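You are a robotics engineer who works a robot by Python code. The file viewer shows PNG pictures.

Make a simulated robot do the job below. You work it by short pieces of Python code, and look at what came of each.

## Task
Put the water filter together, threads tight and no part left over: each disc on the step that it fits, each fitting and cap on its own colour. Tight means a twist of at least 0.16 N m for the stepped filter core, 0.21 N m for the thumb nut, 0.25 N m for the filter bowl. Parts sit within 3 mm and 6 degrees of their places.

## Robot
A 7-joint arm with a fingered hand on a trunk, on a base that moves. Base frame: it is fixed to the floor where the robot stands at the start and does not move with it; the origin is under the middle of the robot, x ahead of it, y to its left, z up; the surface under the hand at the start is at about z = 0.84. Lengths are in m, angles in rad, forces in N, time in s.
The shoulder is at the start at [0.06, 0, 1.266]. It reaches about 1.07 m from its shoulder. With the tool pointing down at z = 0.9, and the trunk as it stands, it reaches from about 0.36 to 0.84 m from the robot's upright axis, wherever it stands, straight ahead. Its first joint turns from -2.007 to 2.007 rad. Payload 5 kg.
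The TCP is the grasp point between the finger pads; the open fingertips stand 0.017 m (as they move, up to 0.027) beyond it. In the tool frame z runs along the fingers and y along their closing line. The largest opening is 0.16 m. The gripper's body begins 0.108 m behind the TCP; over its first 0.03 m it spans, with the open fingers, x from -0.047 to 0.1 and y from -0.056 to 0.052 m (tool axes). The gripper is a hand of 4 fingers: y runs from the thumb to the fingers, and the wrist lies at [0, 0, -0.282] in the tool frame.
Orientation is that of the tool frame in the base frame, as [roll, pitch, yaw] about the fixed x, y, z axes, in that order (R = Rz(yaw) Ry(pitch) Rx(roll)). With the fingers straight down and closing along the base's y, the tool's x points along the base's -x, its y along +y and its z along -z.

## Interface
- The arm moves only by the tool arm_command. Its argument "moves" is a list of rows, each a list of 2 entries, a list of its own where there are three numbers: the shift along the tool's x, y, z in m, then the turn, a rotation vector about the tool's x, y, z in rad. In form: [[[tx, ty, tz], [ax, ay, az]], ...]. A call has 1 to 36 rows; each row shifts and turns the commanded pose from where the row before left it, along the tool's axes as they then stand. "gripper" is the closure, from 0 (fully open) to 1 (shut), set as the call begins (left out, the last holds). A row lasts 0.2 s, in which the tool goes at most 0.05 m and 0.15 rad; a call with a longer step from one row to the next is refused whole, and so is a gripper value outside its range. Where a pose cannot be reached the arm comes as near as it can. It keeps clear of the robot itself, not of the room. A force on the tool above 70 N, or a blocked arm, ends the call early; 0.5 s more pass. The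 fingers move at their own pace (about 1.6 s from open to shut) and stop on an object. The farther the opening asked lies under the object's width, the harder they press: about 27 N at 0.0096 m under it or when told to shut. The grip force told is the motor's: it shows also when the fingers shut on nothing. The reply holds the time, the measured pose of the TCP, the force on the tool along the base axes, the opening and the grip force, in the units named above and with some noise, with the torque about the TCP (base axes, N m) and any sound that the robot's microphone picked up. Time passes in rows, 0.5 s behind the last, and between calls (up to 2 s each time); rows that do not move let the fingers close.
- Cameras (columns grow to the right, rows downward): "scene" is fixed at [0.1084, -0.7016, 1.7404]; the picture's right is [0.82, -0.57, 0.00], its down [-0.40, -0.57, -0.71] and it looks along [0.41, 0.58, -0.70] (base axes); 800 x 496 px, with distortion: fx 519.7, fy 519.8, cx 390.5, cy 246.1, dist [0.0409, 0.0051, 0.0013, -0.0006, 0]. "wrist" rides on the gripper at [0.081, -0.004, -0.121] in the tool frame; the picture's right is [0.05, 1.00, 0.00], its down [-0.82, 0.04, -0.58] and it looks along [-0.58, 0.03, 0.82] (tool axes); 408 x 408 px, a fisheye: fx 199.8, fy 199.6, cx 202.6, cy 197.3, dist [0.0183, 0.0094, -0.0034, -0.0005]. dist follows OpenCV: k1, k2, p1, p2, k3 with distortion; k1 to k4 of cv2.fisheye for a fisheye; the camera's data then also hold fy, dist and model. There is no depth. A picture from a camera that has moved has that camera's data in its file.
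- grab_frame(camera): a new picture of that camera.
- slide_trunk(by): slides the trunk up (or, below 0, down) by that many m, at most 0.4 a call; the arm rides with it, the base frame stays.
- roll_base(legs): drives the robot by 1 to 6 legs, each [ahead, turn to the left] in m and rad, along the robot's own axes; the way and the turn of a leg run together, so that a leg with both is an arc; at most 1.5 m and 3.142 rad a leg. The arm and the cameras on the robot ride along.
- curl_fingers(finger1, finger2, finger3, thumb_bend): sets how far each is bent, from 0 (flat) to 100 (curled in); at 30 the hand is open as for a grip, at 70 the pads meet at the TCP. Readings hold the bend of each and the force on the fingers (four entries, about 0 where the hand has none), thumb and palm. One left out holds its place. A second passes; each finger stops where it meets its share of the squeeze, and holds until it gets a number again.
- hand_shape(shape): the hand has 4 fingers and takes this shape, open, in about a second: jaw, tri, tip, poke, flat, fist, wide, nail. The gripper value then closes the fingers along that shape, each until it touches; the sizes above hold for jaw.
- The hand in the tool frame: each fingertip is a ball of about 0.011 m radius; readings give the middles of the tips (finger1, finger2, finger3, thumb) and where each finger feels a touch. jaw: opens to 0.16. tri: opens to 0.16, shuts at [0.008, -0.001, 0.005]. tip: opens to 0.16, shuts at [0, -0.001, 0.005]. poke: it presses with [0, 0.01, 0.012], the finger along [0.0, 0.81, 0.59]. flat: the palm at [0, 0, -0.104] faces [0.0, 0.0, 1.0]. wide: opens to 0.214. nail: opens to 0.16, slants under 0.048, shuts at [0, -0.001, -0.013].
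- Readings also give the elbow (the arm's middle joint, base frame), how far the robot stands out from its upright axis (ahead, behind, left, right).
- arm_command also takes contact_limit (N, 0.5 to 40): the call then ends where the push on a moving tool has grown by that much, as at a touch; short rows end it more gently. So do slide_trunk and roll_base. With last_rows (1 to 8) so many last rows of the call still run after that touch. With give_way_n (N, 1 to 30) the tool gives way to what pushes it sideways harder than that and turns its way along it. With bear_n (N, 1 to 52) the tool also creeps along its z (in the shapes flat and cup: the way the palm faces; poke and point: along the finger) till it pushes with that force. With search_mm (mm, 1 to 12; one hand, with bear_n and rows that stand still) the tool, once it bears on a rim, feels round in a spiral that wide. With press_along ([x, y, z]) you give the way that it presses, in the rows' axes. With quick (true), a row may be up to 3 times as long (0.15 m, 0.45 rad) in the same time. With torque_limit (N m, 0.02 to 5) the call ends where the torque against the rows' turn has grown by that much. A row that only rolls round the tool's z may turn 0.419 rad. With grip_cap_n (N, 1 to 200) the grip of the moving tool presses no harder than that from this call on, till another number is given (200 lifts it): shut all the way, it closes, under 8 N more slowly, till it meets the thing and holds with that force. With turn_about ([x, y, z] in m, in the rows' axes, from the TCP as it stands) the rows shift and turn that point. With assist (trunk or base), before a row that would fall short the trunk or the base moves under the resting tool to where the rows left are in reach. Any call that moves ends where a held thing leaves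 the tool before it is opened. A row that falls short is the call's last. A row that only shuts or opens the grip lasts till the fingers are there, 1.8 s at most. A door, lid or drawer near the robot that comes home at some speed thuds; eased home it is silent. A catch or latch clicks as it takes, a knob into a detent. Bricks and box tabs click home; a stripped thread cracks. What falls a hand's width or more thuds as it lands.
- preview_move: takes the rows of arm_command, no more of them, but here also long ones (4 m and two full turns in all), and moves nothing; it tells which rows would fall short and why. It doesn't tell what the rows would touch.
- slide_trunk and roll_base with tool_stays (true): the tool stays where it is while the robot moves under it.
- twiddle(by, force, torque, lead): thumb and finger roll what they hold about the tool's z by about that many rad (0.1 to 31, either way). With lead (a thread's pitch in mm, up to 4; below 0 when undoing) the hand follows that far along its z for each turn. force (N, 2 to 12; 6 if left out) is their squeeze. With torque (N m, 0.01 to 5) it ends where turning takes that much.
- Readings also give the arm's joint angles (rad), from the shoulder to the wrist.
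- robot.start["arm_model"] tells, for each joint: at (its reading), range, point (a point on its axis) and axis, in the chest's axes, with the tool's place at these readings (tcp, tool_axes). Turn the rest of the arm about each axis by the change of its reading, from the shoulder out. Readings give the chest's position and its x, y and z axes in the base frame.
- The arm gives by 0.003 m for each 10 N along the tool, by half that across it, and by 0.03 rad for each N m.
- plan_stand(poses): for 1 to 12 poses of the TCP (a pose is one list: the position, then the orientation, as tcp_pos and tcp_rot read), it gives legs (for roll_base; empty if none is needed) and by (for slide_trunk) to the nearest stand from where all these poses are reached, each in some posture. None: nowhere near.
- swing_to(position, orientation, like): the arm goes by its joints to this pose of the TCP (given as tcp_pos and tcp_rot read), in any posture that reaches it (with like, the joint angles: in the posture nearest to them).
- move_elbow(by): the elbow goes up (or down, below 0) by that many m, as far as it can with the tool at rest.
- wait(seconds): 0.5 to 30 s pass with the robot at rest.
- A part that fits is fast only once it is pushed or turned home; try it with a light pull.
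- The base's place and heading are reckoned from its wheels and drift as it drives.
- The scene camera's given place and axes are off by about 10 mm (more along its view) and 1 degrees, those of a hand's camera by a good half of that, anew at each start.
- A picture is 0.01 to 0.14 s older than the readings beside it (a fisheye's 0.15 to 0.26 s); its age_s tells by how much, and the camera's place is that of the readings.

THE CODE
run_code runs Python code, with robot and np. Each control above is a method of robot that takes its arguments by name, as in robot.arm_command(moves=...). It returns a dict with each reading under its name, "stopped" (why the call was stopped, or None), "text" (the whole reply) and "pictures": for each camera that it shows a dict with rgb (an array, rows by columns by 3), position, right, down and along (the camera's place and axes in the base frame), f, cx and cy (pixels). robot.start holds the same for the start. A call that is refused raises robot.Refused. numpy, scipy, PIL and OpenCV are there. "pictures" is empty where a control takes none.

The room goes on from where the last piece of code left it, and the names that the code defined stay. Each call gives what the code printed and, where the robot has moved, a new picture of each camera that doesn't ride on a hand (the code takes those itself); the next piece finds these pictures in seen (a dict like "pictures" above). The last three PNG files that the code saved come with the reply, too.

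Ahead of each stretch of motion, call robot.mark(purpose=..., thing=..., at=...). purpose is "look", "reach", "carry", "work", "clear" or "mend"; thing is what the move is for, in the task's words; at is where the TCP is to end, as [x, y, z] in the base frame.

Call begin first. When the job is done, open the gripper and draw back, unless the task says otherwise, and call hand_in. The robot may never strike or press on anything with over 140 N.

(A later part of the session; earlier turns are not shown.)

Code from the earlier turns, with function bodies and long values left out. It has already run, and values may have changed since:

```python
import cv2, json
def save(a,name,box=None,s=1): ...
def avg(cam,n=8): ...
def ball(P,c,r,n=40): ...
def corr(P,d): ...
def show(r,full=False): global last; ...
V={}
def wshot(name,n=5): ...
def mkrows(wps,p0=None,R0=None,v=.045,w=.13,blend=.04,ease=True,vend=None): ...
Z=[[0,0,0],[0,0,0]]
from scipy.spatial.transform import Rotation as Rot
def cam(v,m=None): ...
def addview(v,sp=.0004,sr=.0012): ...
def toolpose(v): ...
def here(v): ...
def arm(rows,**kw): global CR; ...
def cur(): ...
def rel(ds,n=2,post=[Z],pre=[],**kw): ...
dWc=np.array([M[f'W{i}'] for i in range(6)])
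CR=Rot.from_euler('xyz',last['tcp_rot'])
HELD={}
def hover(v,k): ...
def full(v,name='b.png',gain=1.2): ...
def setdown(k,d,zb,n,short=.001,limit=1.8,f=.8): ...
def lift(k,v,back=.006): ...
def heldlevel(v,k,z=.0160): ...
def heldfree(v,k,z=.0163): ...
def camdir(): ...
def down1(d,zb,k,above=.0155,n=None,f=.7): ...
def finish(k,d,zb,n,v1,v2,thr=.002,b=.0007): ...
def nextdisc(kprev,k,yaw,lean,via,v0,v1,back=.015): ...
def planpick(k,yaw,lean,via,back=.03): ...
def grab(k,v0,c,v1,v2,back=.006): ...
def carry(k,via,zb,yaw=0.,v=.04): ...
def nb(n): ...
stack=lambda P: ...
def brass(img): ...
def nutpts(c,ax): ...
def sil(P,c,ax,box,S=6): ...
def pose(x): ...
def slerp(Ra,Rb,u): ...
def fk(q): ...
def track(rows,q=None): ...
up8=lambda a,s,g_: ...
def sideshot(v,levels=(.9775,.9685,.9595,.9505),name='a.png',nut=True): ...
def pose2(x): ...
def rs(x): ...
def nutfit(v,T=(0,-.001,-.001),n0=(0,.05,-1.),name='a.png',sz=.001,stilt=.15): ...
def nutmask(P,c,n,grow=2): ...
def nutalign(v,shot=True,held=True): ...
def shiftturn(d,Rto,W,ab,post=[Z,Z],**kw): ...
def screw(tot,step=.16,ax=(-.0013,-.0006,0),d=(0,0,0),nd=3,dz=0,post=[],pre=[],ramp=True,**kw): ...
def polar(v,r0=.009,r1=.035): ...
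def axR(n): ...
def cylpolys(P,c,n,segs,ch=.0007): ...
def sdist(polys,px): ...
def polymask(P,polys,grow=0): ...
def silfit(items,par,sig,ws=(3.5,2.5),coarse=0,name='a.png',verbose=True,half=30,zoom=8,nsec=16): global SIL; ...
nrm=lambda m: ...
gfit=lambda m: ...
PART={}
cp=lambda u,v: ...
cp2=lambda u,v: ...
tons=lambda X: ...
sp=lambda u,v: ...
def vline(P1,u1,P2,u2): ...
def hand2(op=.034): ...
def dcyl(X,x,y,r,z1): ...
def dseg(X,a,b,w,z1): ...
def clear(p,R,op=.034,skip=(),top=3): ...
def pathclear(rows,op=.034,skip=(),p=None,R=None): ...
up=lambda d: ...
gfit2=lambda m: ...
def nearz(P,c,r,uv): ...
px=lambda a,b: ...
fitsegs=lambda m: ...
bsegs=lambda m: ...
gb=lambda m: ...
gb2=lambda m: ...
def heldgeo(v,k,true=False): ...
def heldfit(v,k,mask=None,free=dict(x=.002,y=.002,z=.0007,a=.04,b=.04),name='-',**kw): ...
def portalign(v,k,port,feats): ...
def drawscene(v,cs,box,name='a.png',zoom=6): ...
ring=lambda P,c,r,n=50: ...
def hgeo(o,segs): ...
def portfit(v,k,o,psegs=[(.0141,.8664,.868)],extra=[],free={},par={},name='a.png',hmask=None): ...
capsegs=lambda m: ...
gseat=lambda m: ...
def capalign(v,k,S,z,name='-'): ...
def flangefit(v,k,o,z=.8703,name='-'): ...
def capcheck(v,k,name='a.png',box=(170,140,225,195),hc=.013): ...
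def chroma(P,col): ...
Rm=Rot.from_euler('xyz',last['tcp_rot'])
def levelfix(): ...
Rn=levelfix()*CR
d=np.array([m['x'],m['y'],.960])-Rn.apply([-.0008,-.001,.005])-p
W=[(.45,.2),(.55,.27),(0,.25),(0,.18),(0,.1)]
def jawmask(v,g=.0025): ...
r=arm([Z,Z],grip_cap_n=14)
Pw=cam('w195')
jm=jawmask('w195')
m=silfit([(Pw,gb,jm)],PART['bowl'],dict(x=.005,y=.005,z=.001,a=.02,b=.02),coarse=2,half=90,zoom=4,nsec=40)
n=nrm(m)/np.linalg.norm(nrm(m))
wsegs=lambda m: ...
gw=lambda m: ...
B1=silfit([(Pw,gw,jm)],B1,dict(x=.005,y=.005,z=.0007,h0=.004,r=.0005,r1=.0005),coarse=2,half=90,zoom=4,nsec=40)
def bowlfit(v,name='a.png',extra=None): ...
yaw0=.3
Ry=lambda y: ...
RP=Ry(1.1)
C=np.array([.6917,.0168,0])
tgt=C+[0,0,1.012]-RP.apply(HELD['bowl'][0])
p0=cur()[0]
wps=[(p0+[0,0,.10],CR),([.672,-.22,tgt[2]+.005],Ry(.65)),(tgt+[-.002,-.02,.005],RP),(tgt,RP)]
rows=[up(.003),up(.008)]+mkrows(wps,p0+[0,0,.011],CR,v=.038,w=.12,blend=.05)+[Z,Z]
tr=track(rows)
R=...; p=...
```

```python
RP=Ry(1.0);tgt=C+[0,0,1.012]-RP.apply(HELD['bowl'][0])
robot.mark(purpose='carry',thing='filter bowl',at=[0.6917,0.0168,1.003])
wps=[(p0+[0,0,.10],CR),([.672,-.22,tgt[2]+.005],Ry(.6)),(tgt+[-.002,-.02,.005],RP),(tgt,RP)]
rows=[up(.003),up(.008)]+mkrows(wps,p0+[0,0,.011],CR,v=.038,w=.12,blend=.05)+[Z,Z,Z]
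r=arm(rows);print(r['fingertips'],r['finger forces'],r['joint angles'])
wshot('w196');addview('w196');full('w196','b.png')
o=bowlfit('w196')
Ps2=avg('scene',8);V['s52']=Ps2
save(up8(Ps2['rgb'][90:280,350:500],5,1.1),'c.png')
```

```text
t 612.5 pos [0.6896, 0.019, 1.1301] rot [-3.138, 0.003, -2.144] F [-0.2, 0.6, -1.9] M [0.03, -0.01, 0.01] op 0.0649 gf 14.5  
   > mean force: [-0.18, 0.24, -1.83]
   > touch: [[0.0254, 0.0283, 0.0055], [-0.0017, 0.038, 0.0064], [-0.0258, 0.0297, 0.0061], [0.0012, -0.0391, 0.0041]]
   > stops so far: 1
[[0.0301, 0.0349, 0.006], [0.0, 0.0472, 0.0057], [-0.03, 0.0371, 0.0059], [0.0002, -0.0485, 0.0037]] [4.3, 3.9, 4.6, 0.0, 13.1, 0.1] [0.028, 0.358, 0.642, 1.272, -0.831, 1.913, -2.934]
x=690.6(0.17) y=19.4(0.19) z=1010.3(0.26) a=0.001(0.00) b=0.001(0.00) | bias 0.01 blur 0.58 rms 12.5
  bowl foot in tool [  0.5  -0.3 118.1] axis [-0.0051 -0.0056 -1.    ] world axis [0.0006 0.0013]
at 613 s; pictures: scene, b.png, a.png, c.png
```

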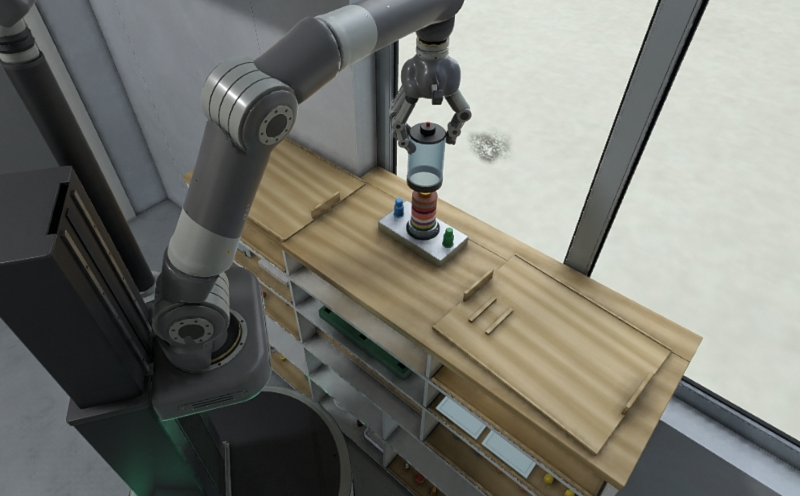

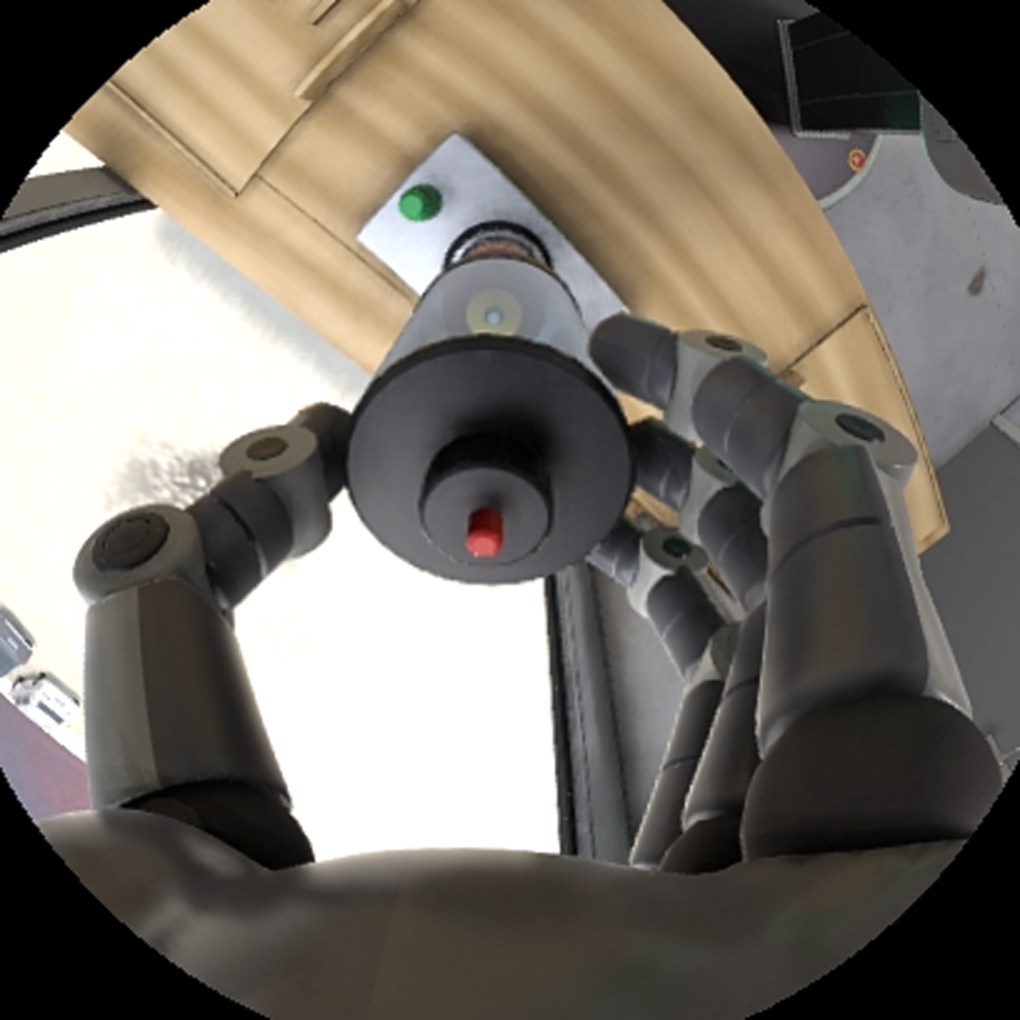

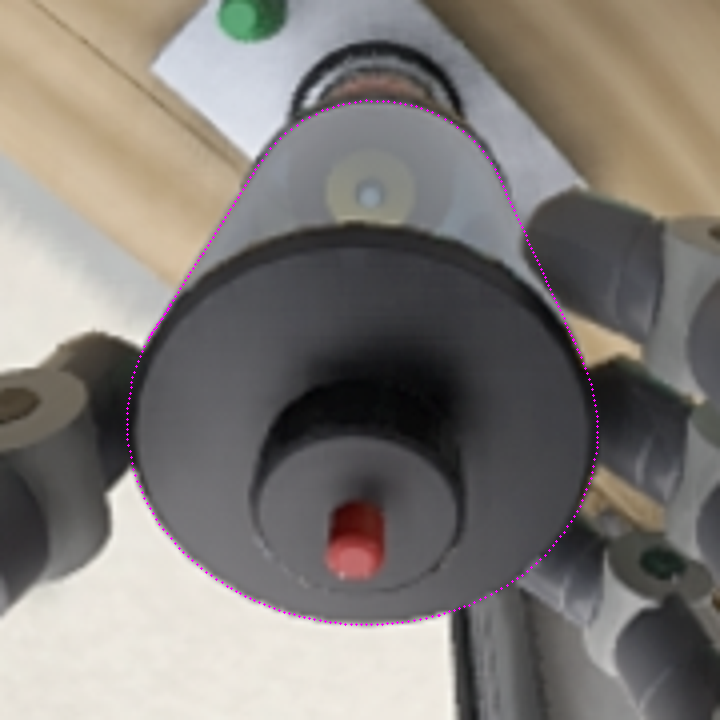

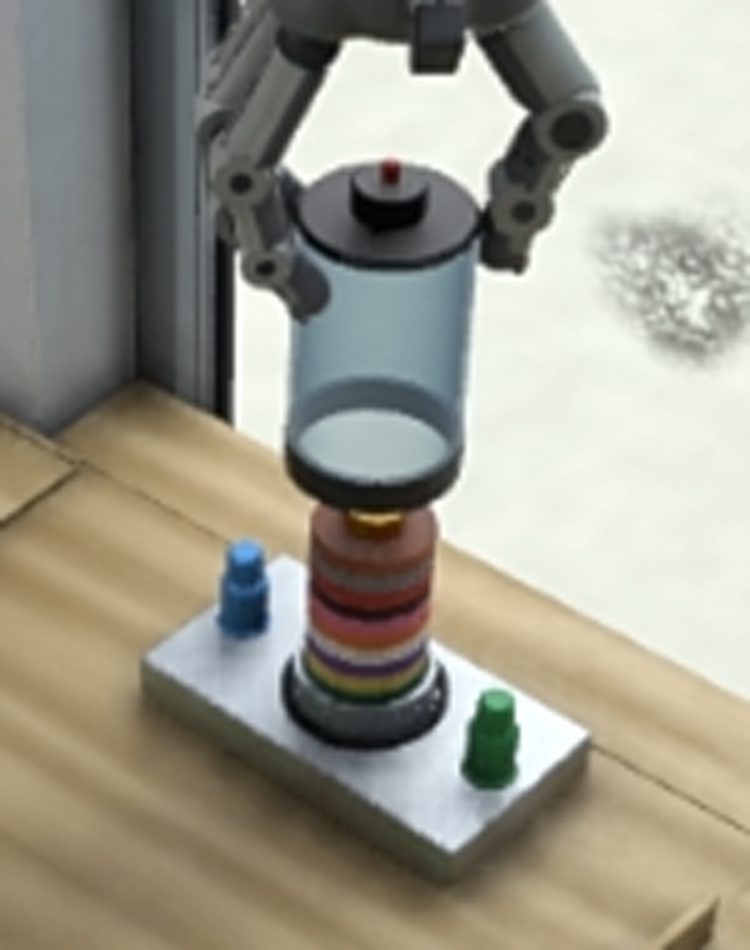

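```python
def bowlalign(v,name='a.png',nut=True):
    P=corr(V[v],dWc);c,n=heldgeo(v,'bowl');bm=polymask(P,cylpolys(P,c,n,[(.0405,0,.13)]),2)|jawmask(v);ims=[]
    g=lambda m:(np.array([m['x'],m['y'],m['z']]),np.array([0,0,1.]),[(.0385,0,.001),(m['r'],.0025,.0045)])
    mo=silfit([(P,g,bm)],dict(x=C[0],y=C[1],z=.8675,r=.0416),dict(x=.006,y=.006,z=.0005,r=.0003),coarse=3,half=40,zoom=6,name='-',nsec=24);ims.append(SIL)
    t=np.array([mo['x'],mo['y']]);print('  ring shift mm',(1e3*(t-c[:2])).round(2),'foot z',round(c[2],4),'axis',n[:2].round(4))
    if nut:
        lid=polymask(P,cylpolys(P,c,n,[(.039,.124,.13)]),3)
        g=lambda m:(np.array([m['x'],m['y'],m['z']]),np.array([0,0,1.]),[(.0149,-.012,0)])
        mn=silfit([(P,g,lid)],dict(x=t[0],y=t[1],z=.988),dict(x=.006,y=.006,z=.0007),coarse=3,half=40,zoom=6,name='-');ims.append(SIL)
        print('  nut shift mm',(1e3*(np.array([mn['x'],mn['y']])-c[:2])).round(2))
    save(np.hstack(ims),name);return np.r_[t-c[:2],0],c,n
d,c,n=bowlalign('w196')
```

```text
x=692.8(0.22) y=16.8(0.32) z=867.4(0.50) r=41.4(0.25) | bias -0.05 blur 0.59 rms 5.7
  ring shift mm [ 2.22 -2.64] foot z 1.0102 axis [0.0001 0.0024]
x=693.4(1.13) y=18.7(1.35) z=988.0(0.70) | bias -0.01 blur 0.77 rms 1.4
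  nut shift mm [ 2.85 -0.81]
at 613 s; pictures: a.png
```

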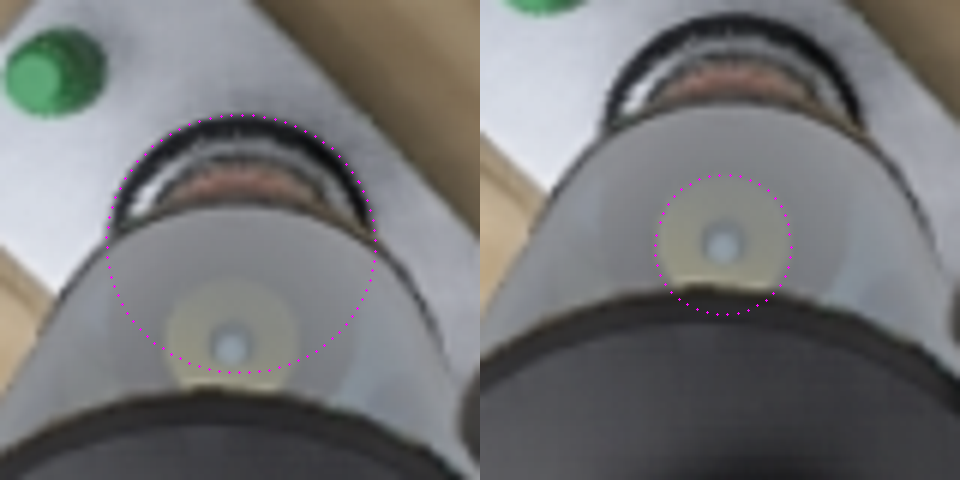

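```python
d=np.array([.0024,-.0018,0])
r=rel([d*.6+[0,0,-.006],d*.4+[0,0,-.012],[0,0,-.018],[0,0,-.02],[0,0,-.02],[0,0,-.018],[0,0,-.012],[0,0,-.005]],n=1,post=[Z,Z,Z]);print(r['joint angles'])
wshot('w197');addview('w197');full('w197','b.png')
o=bowlfit('w197',None)
d,c,n=bowlalign('w197',nut=False)
Ps2=avg('scene',8);V['s53']=Ps2
save(up8(Ps2['rgb'][140:280,350:500],6,1.1),'c.png')
```

```text
t 614.8 pos [0.6924, 0.017, 1.0174] rot [-3.138, 0.003, -2.144] F [0.3, 0.7, -2.5] M [0.01, -0.01, -0.02] op 0.0649 gf 13.9  
   > mean force: [0.08, -0.08, -1.63]
   > touch: [[0.025, 0.0276, 0.0059], [-0.0004, 0.0378, 0.0051], [-0.0259, 0.0282, 0.0059], [0.0004, -0.0394, 0.0039]]
   > stops so far: 1
[0.093, 0.394, 0.686, 1.527, -0.714, 1.555, -2.735]
x=693.7(0.17) y=17.2(0.19) z=899.5(0.26) a=-0.000(0.00) b=0.003(0.00) | bias 0.03 blur 0.57 rms 11.8
  bowl foot in tool [  0.5  -0.6 118.2] axis [-0.005  -0.0036 -1.    ] world axis [-0.0002  0.0032]
x=692.1(0.49) y=17.8(0.47) z=867.5(0.50) r=41.6(0.29) | bias 0.0 blur 0.82 rms 4.9
  ring shift mm [-1.34  0.45] foot z 0.8995 axis [0.001  0.0032]
at 615 s; pictures: scene, b.png, a.png, c.png
```

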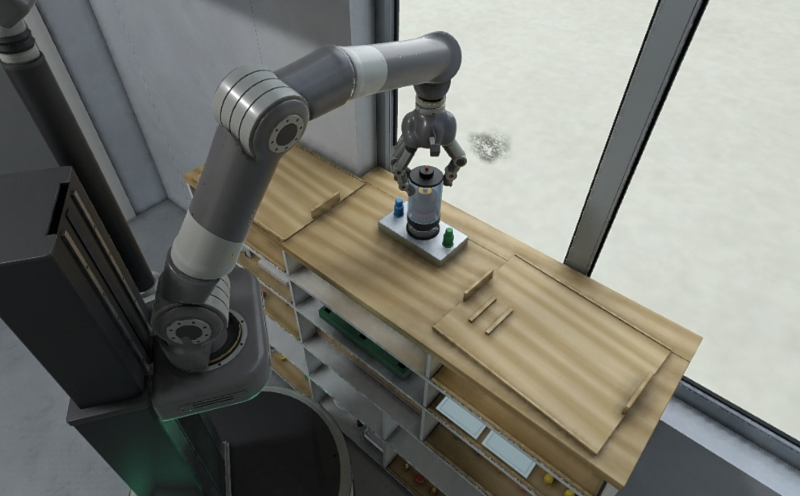

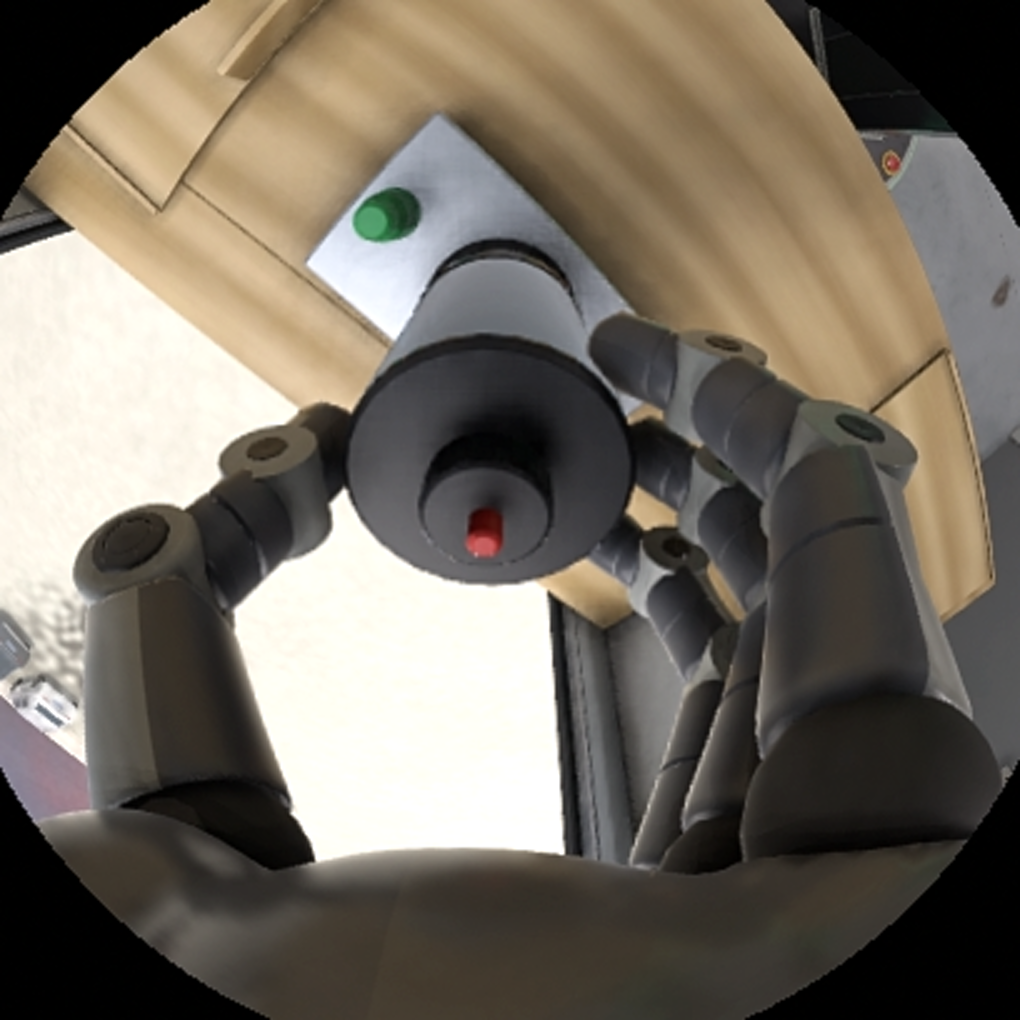

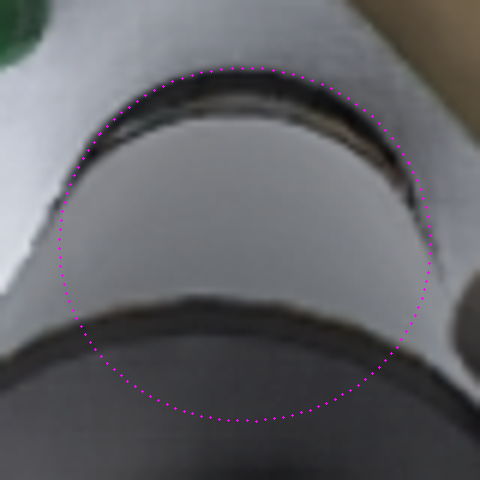

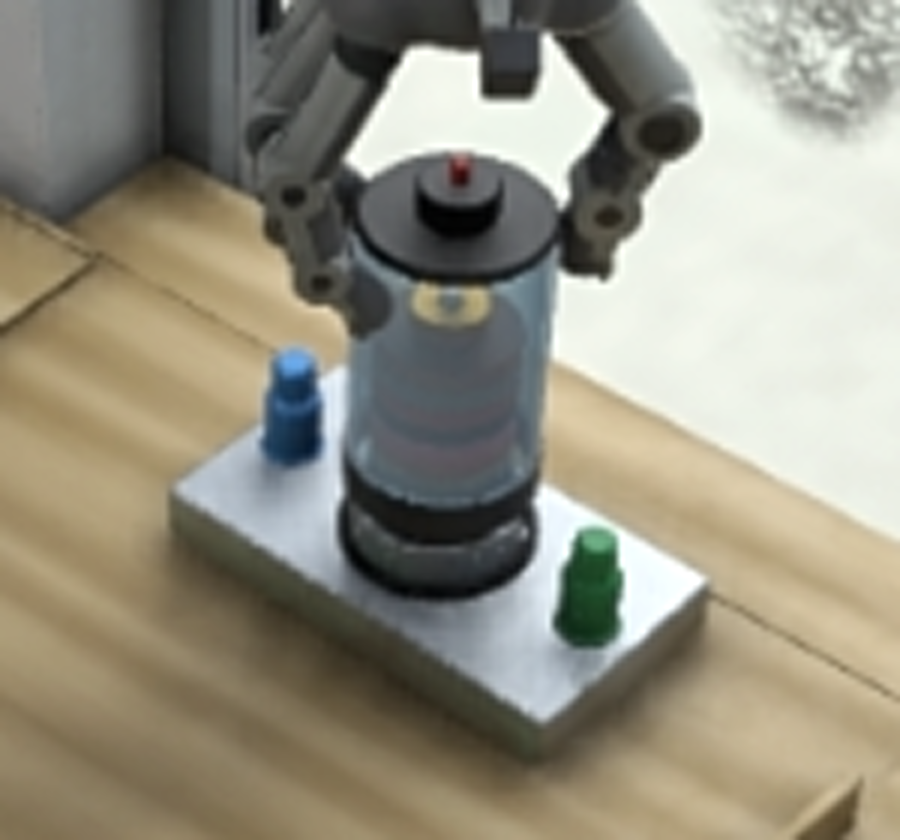

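```python
d=np.array([-.0014,.0006,0])
r=rel([d*.6+[0,0,-.003],d*.4+[0,0,-.003]]+[[0,0,-.0035]]*6,n=1,post=[],contact_limit=3);print(r['finger forces'])
r=arm([Z]);wshot('w198');addview('w198')
o=bowlfit('w198',None)
d,c,n=bowlalign('w198',nut=False)
Ps2=avg('scene',8);V['s54']=Ps2
save(up8(Ps2['rgb'][140:280,350:500],6,1.1),'c.png')
```

```text
t 616.5 pos [0.6904, 0.0169, 1.0044] rot [-3.139, 0.002, -2.144] F [-0.2, -0.7, -1.9] M [-0.01, -0.02, 0.04] op 0.0651 gf 14.4 STOP: stopped in row 6: the force on the tool changed by as much as was asked; the commanded pose now lies on the row's line, as far along as the tool got
   > touch: [[0.0248, 0.0275, 0.0067], [-0.0011, 0.0374, 0.0061], [-0.0261, 0.0285, 0.0061], [0.0008, -0.0401, 0.0039]]
   > stops so far: 1
   > stopped in row 6: the force on the tool changed by as much as was asked; the commanded pose now lies on the row's line, as far along as the tool got
[5.1, 4.4, 5.4, 0.1, 14.3, 0.1]
t 616.8 pos [0.6904, 0.0169, 1.0045] rot [-3.139, 0.003, -2.144] F [-1.4, 0.4, -1.4] M [0.02, -0.03, -0.02] op 0.0651 gf 13.8  
   > mean force: [-0.46, -0.5, -1.83]
   > touch: [[0.0256, 0.0275, 0.006], [-0.0012, 0.0377, 0.0062], [-0.0262, 0.0291, 0.0067], [0.001, -0.0401, 0.0036]]
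   > stops so far: 1
x=692.1(0.18) y=15.5(0.19) z=885.9(0.27) a=-0.003(0.00) b=0.001(0.00) | bias 0.06 blur 0.59 rms 10.6
  bowl foot in tool [  0.2  -0.7 118.1] axis [-0.0011 -0.003  -1.    ] world axis [-0.0028  0.0007]
x=680.6(0.83) y=15.9(1.15) z=867.5(0.50) r=41.6(0.30) | bias 0.01 blur 0.81 rms 5.4
  ring shift mm [-10.96   0.49] foot z 0.8858 axis [0.001  0.0037]
at 617 s; pictures: scene, a.png, c.png
```

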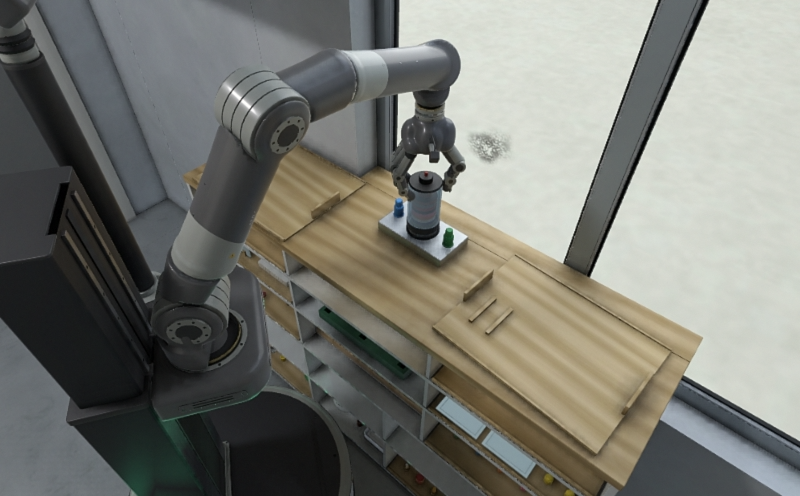

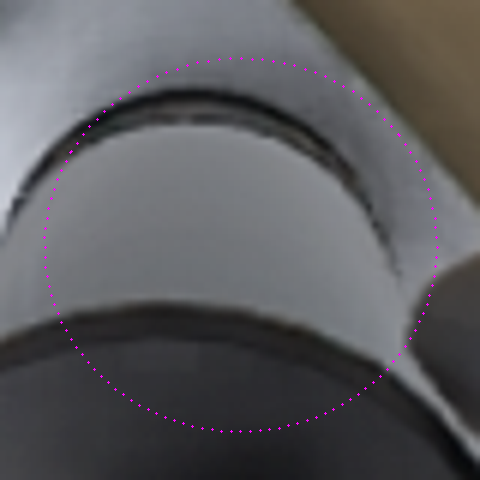

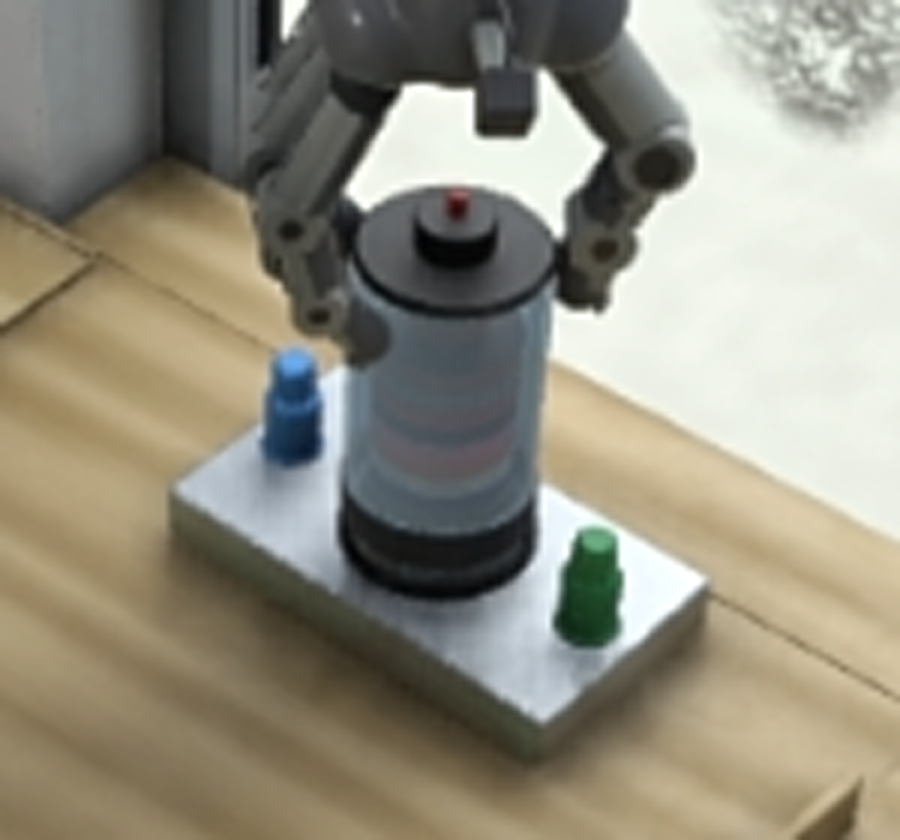

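```python
r=rel([[0,0,-.002]]*7,n=1,post=[],contact_limit=4);print(r['finger forces'])
r=arm([Z]);wshot('w199');addview('w199')
o=bowlfit('w199',None)
Ps2=avg('scene',8);V['s55']=Ps2
save(up8(Ps2['rgb'][140:280,350:500],6,1.1),'c.png')
```

```text
t 617.8 pos [0.6904, 0.017, 1.0045] rot [-3.139, 0.003, -2.144] F [-1.2, -0.9, -2.5] M [0.02, -0.01, 0.03] op 0.0651 gf 13.6 STOP: stopped in row 2: the force on the tool changed by as much as was asked; the commanded pose now lies on the row's line, as far along as the tool got
   > touch: [[0.0249, 0.0276, 0.0063], [-0.0013, 0.0383, 0.0063], [-0.0261, 0.0294, 0.0068], [0.0006, -0.0399, 0.0037]]
   > stops so far: 1
   > stopped in row 2: the force on the tool changed by as much as was asked; the commanded pose now lies on the row's line, as far along as the tool got
[5.3, 4.5, 5.3, 0.0, 14.1, 0.0]
t 618.0 pos [0.6904, 0.017, 1.0045] rot [-3.139, 0.003, -2.144] F [-0.7, -0.6, -1.9] M [0.06, -0.01, 0.01] op 0.0651 gf 14.6  
   > mean force: [-1.66, -0.89, -1.57]
   > touch: [[0.025, 0.0283, 0.0061], [-0.0011, 0.0381, 0.0063], [-0.0257, 0.0291, 0.0059], [0.0011, -0.0399, 0.0038]]
   > stops so far: 1
x=692.2(0.18) y=15.4(0.19) z=885.9(0.27) a=-0.003(0.00) b=0.001(0.00) | bias 0.07 blur 0.59 rms 10.8
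  bowl foot in tool [  0.2  -0.7 118. ] axis [-0.001  -0.0022 -1.    ] world axis [-0.0035  0.001 ]
at 618 s; pictures: scene, c.png
```

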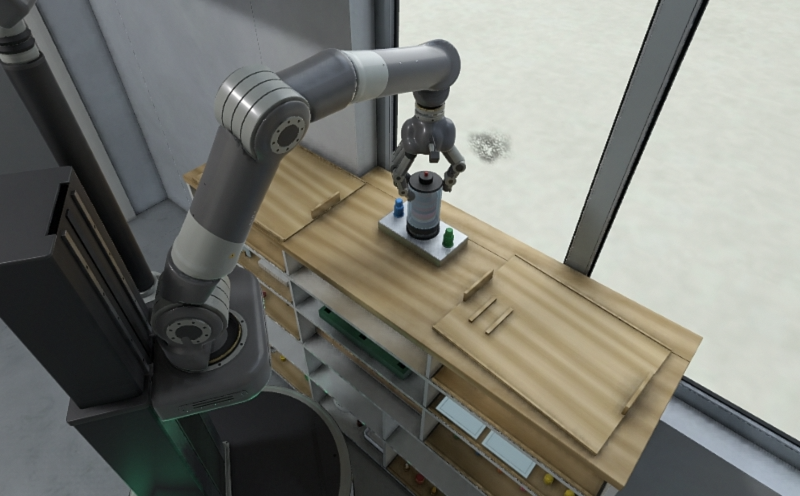

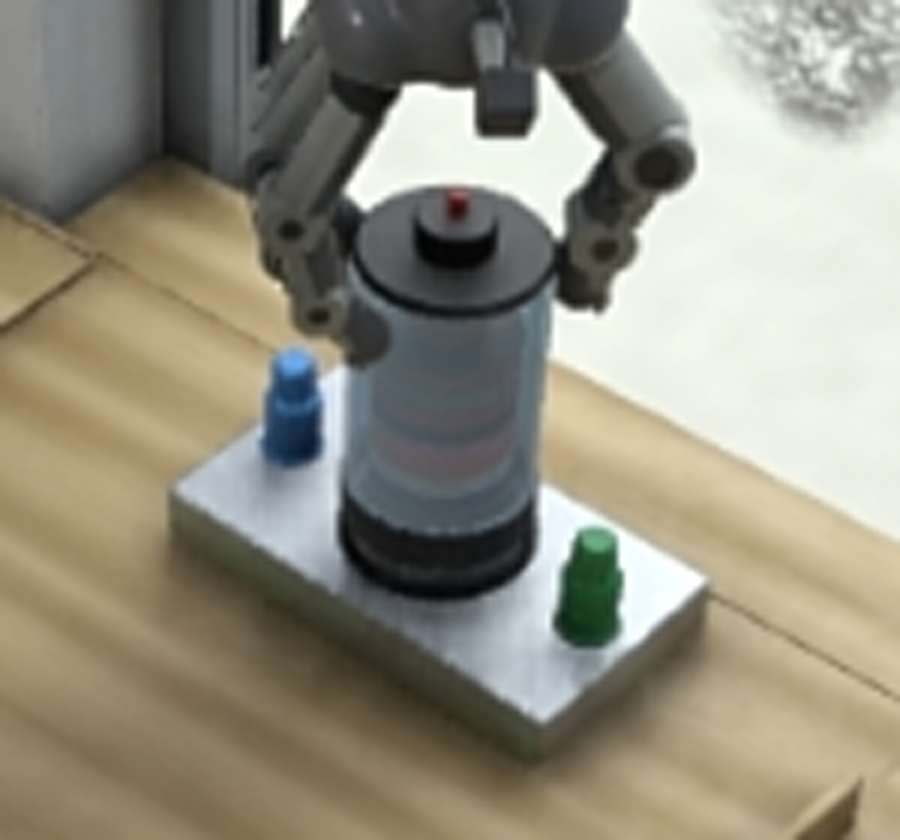

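```python
robot.mark(purpose='work',thing='filter bowl',at=[0.6905,0.017,0.992])
AXB=(-.0001,-.0005,0)
r=screw(2.7,step=.15,ax=AXB,d=(-.0003,-.0002,0),post=[Z,Z],bear_n=3,torque_limit=.15);print(r['finger forces'])
wshot('w200');addview('w200')
o=bowlfit('w200',None)
Ps2=avg('scene',8);V['s56']=Ps2
save(up8(Ps2['rgb'][140:280,350:500],6,1.1),'c.png')
```

```text
t 622.6 pos [0.692, 0.0184, 1.0021] rot [3.14, -0.003, 1.444] F [1.6, 2.7, 2.2] M [0.01, 0.04, 0.02] op 0.0649 gf 14.1  
   > mean force: [1.77, 2.33, 1.72]
   > touch: [[0.0247, 0.0274, 0.0066], [-0.0017, 0.0379, 0.006], [-0.0261, 0.0291, 0.0051], [0.0006, -0.0392, 0.004]]
   > stops so far: 1
  tips [0.0002, 0.0466, 0.0061] [0.0002, -0.0485, 0.0037] spare z 0.006 ff [6.3, 4.8, 5.7, 0.1, 13.5, 0.1] touch [[0.0247, 0.0274, 0.0066], [-0.0017, 0.0379, 0.006], [-0.0261, 0.0291, 0.0051], [0.0006, -0.0392, 0.004]]
   q7 -0.141 Mz 0.02
[6.3, 4.8, 5.7, 0.1, 13.5, 0.1]
x=692.8(0.16) y=17.3(0.21) z=883.7(0.29) a=-0.001(0.00) b=0.001(0.00) | bias 0.03 blur 0.59 rms 7.9
  bowl foot in tool [ -0.3  -1.  118.1] axis [ 0.0032  0.002  -1.    ] world axis [-0.0006  0.0007]
at 623 s; pictures: scene, c.png
```

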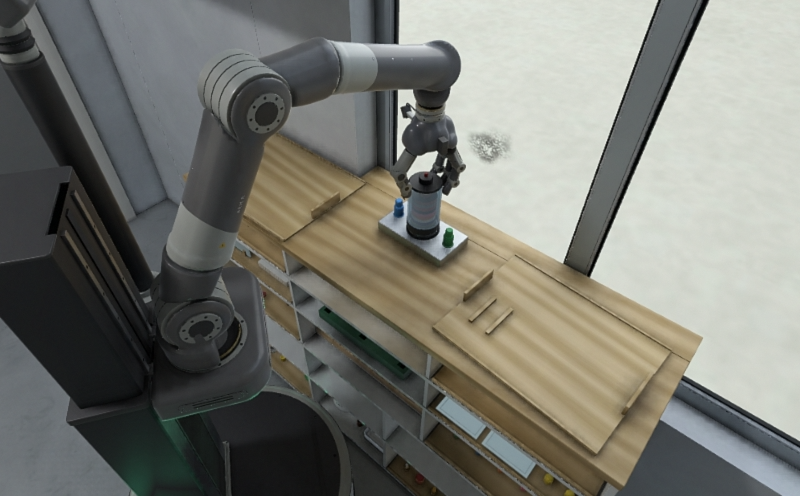

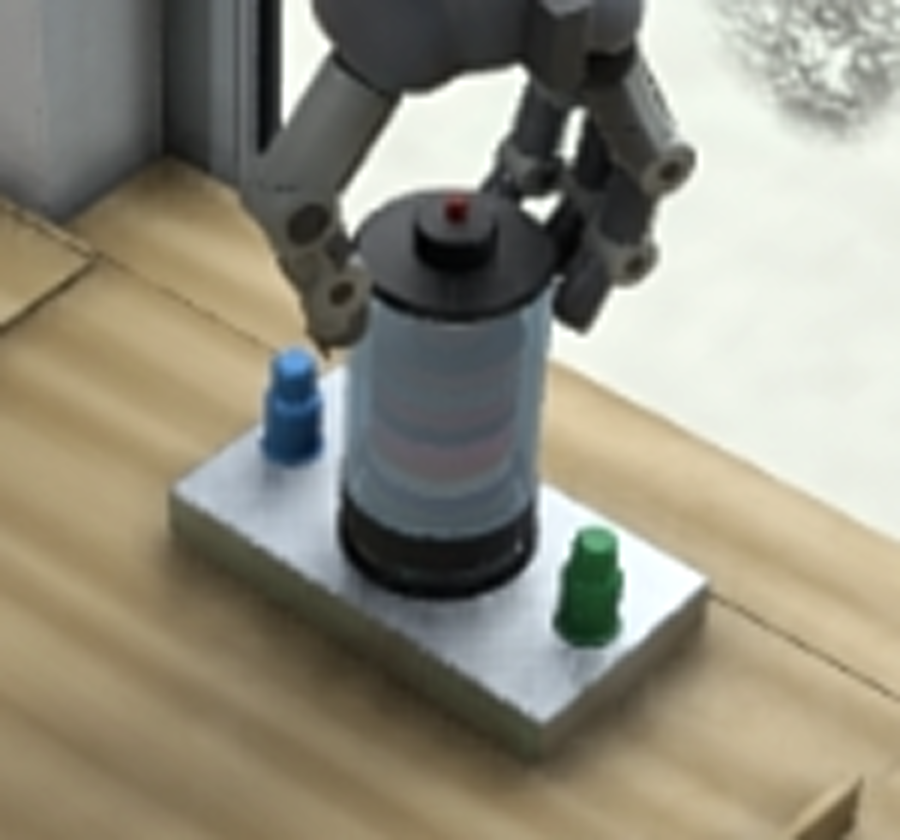

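```python
r=screw(3.0,step=.15,ax=AXB,d=(.0004,.0005,0),post=[Z,Z],bear_n=3,torque_limit=.15);print(r['finger forces'])
Ps2=avg('scene',8);V['s57']=Ps2
save(up8(Ps2['rgb'][140:280,350:500],6,1.1),'c.png')
```

```text
t 627.6 pos [0.6928, 0.0159, 0.9994] rot [-3.14, -0.004, -1.564] F [1.2, -2.6, 3.7] M [0.05, 0.04, 0.0] op 0.065 gf 13.2  
   > mean force: [1.99, -2.21, 1.36]
   > touch: [[0.0251, 0.0281, 0.0058], [-0.0002, 0.0378, 0.0065], [-0.0259, 0.0289, 0.0061], [0.0018, -0.039, 0.0046]]
   > stops so far: 1
  tips [-0.0006, 0.0444, 0.0064] [0.0002, -0.0485, 0.0037] spare z 0.006 ff [6.2, 4.2, 5.0, 0.0, 14.8, 0.0] touch [[0.0251, 0.0281, 0.0058], [-0.0002, 0.0378, 0.0065], [-0.0259, 0.0289, 0.0061], [0.0018, -0.039, 0.0046]]
   q7 2.744 Mz 0.0
[6.2, 4.2, 5.0, 0.0, 14.8, 0.0]
at 628 s; pictures: scene, c.png
```

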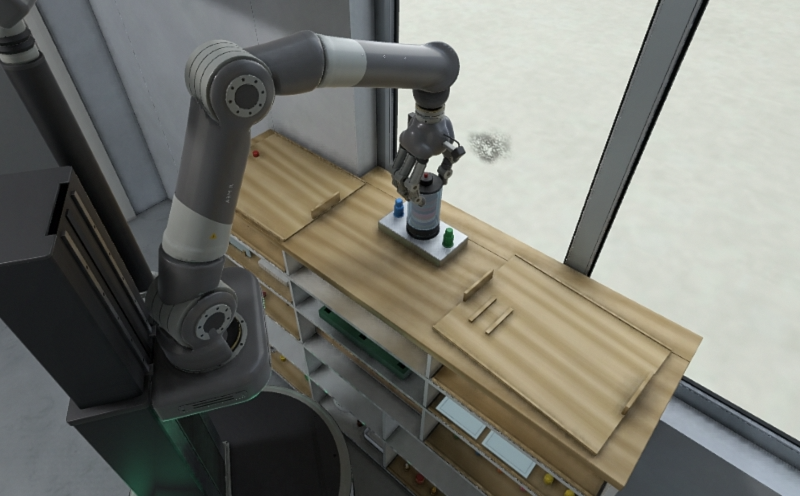

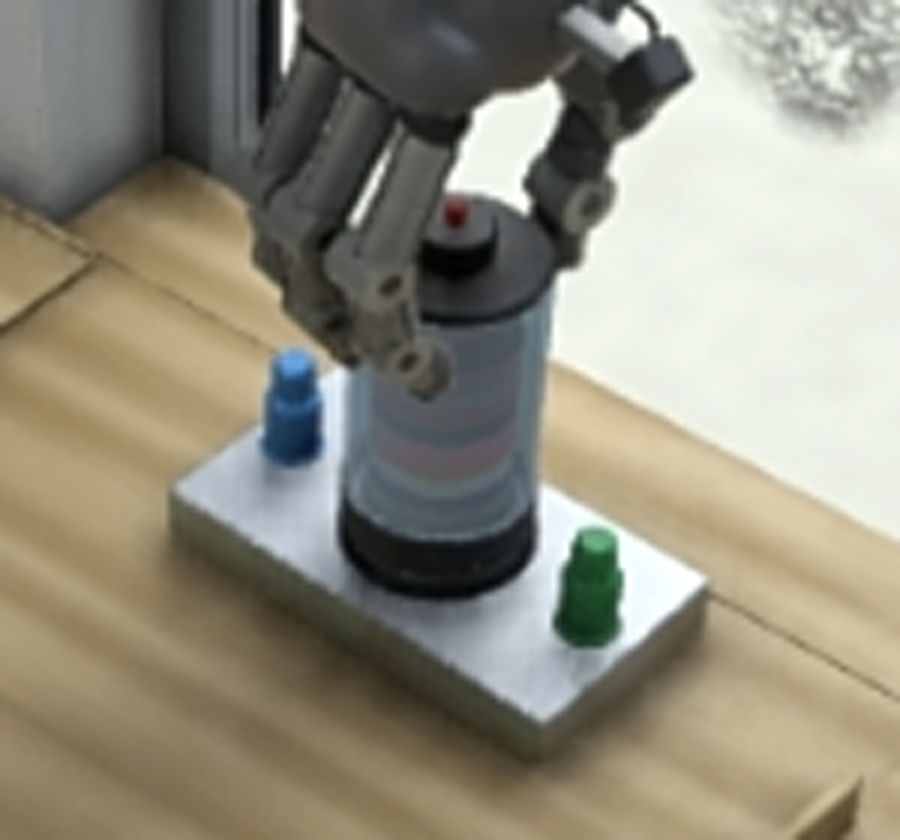

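```python
r=screw(-5.5,step=.41,ax=AXB,pre=[Z,Z],post=[Z],gripper=.41)
r=arm([Z,Z],gripper=1.,grip_cap_n=14);print(r['fingertips'],r['finger forces'])
```

```text
t 633.3 pos [0.692, 0.0181, 0.9995] rot [-3.139, 0.001, -2.336] F [-0.1, 0.3, -0.6] M [0.0, -0.01, -0.02] op 0.0952 gf 0.1  
   > stops so far: 1
  tips [0.0001, 0.0591, 0.0059] [-0.0003, -0.0599, 0.0041] spare z 0.0067 ff [0.1, 0.0, 0.1, 0.0, 0.0, 0.0] touch None
   q7 -2.541 Mz -0.02
t 635.0 pos [0.692, 0.0183, 0.9994] rot [-3.139, 0.002, -2.341] F [-0.7, 0.3, -0.8] M [0.0, 0.01, -0.01] op 0.0687 gf 0.7  
   > mean force: [-0.31, -0.08, -0.01]
   > touch: [[0.0249, 0.0281, 0.0068], -, [-0.0245, 0.0289, 0.0077], [-0.0013, -0.04, 0.0035]]
   > stops so far: 1
[[0.0293, 0.0366, 0.0072], [-0.0008, 0.0485, 0.0063], [-0.0302, 0.0358, 0.0064], [-0.0002, -0.0523, 0.0046]] [0.5, 0.0, 0.6, 0.1, 0.3, 0.0]
at 635 s; pictures: scene
```

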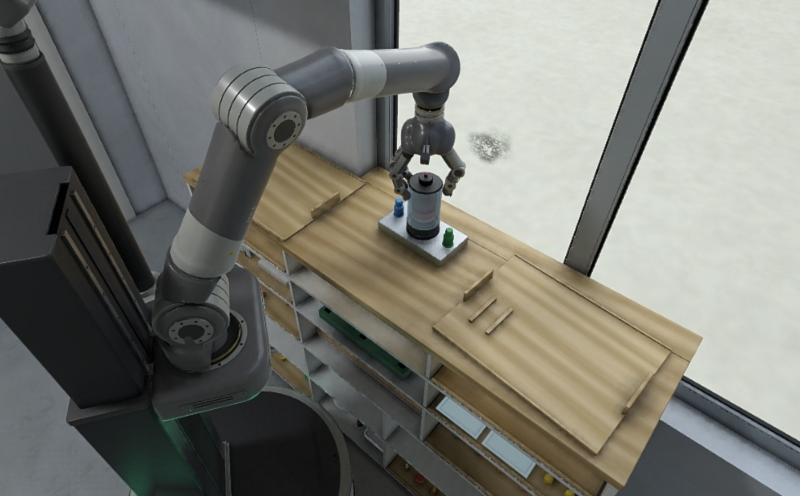

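```python
r=arm([Z,Z]);print(r['finger forces'])
r=screw(5.3,step=.165,ax=AXB,post=[Z,Z],bear_n=3,torque_limit=.12);print(r['finger forces'])
Ps2=avg('scene',8);V['s58']=Ps2
save(up8(Ps2['rgb'][140:280,350:500],6,1.1),'c.png')
```

```text
t 635.7 pos [0.6901, 0.0172, 0.9989] rot [-3.139, 0.0, -2.341] F [-0.4, 0.4, -1.1] M [0.02, 0.03, -0.03] op 0.0653 gf 13.6  
   > mean force: [-0.6, 1.05, -0.2]
   > touch: [[0.0256, 0.0292, 0.0062], [0.001, 0.0377, 0.006], [-0.0247, 0.0278, 0.0059], [-0.0011, -0.0401, 0.0038]]
   > stops so far: 1
[4.1, 4.0, 4.0, 0.1, 12.1, 0.0]
t 643.1 pos [0.6918, 0.0173, 0.994] rot [-3.141, -0.002, -1.356] F [0.4, -1.4, 3.6] M [-0.01, 0.08, 0.05] op 0.0648 gf 13.4  
   > mean force: [0.6, -0.52, 3.33]
   > touch: [[0.0249, 0.0276, 0.0054], [0.0011, 0.038, 0.0055], [-0.0246, 0.0278, 0.006], [-0.0012, -0.0399, 0.0036]]
   > stops so far: 1
  tips [0.0002, 0.0466, 0.0058] [-0.0005, -0.0501, 0.0038] spare z 0.0058 ff [5.8, 4.6, 5.4, 0.1, 14.8, 0.0] touch [[0.0249, 0.0276, 0.0054], [0.0011, 0.038, 0.0055], [-0.0246, 0.0278, 0.006], [-0.0012, -0.0399, 0.0036]]
   q7 2.536 Mz 0.05
[5.8, 4.6, 5.4, 0.1, 14.8, 0.0]
at 643 s; pictures: scene, c.png
```

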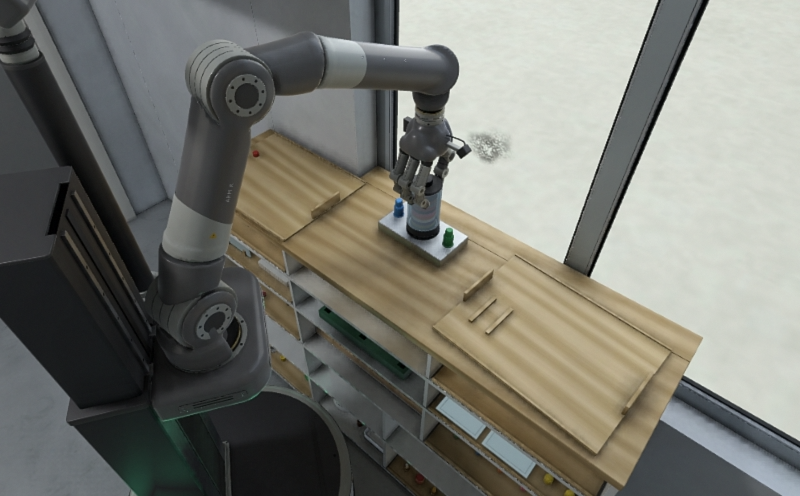

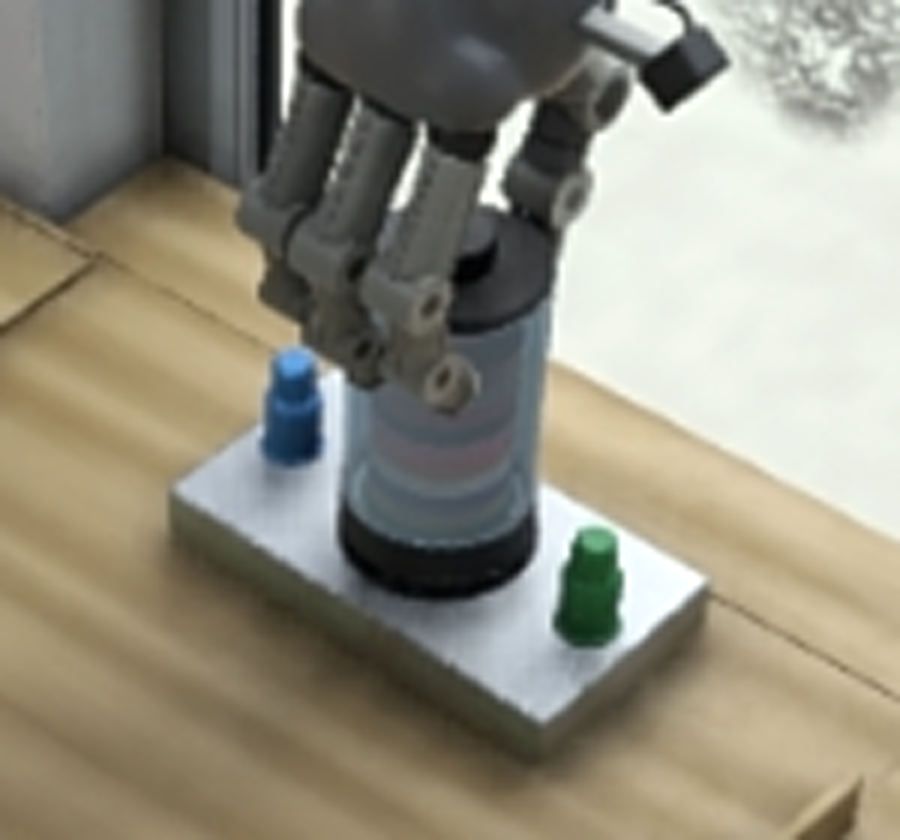

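```python
r=screw(-4.6,step=.41,ax=AXB,pre=[Z,Z],post=[Z],gripper=.41)
r=arm([Z,Z,Z,Z],gripper=1.,grip_cap_n=11);print(r['fingertips'],r['finger forces'])
if r['grasp_force']<8: r=arm([Z,Z]);print(r['finger forces'])
r=screw(2.9,step=.09,ax=AXB,post=[Z,Z],bear_n=5,torque_limit=.09);print(r['finger forces'])
Ps2=avg('scene',8);V['s59']=Ps2
save(up8(Ps2['rgb'][140:280,350:500],6,1.1),'c.png')
```

```text
t 647.4 pos [0.6926, 0.0167, 0.9937] rot [-3.14, 0.005, -3.032] F [-0.3, -0.1, -0.9] M [-0.01, -0.04, 0.02] op 0.0934 gf 0.1  
   > stops so far: 1
  tips [-0.0005, 0.0577, 0.0052] [0.0005, -0.0612, 0.0039] spare z 0.0052 ff [0.1, 0.0, 0.0, 0.0, 0.0, 0.0] touch None
   q7 -1.876 Mz 0.02
t 649.5 pos [0.6924, 0.0169, 0.9939] rot [3.14, 0.006, -3.036] F [-0.5, 0.2, -0.2] M [0.0, -0.01, 0.0] op 0.0662 gf 11.2  
   > mean force: [-0.09, 0.14, 0.34]
   > touch: [[0.0249, 0.0286, 0.0055], [0.0001, 0.037, 0.0067], [-0.0245, 0.0285, 0.0057], [0.0003, -0.0389, 0.0044]]
   > stops so far: 1
[[0.0299, 0.0357, 0.0066], [0.0001, 0.047, 0.0055], [-0.0304, 0.0369, 0.0059], [0.0007, -0.05, 0.0037]] [1.7, 1.4, 1.9, 0.1, 5.1, 0.0]
t 656.8 pos [0.6938, 0.0171, 0.9912] rot [3.135, -0.006, 0.339] F [1.1, -0.9, 4.6] M [-0.03, 0.01, 0.03] op 0.0646 gf 11.5  
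   > mean force: [0.02, -0.49, 4.65]
   > touch: [[0.0244, 0.0277, 0.0061], [-0.001, 0.0372, 0.0058], [-0.0262, 0.0289, 0.0078], [0.0002, -0.039, 0.0041]]
   > stops so far: 1
  tips [-0.0007, 0.0462, 0.0077] [0.0002, -0.0492, 0.004] spare z 0.0074 ff [4.1, 4.0, 4.6, 0.0, 10.7, 0.1] touch [[0.0244, 0.0277, 0.0061], [-0.001, 0.0372, 0.0058], [-0.0262, 0.0289, 0.0078], [0.0002, -0.039, 0.0041]]
   q7 0.916 Mz 0.03
[4.1, 4.0, 4.6, 0.0, 10.7, 0.1]
at 657 s; pictures: scene, c.png
```

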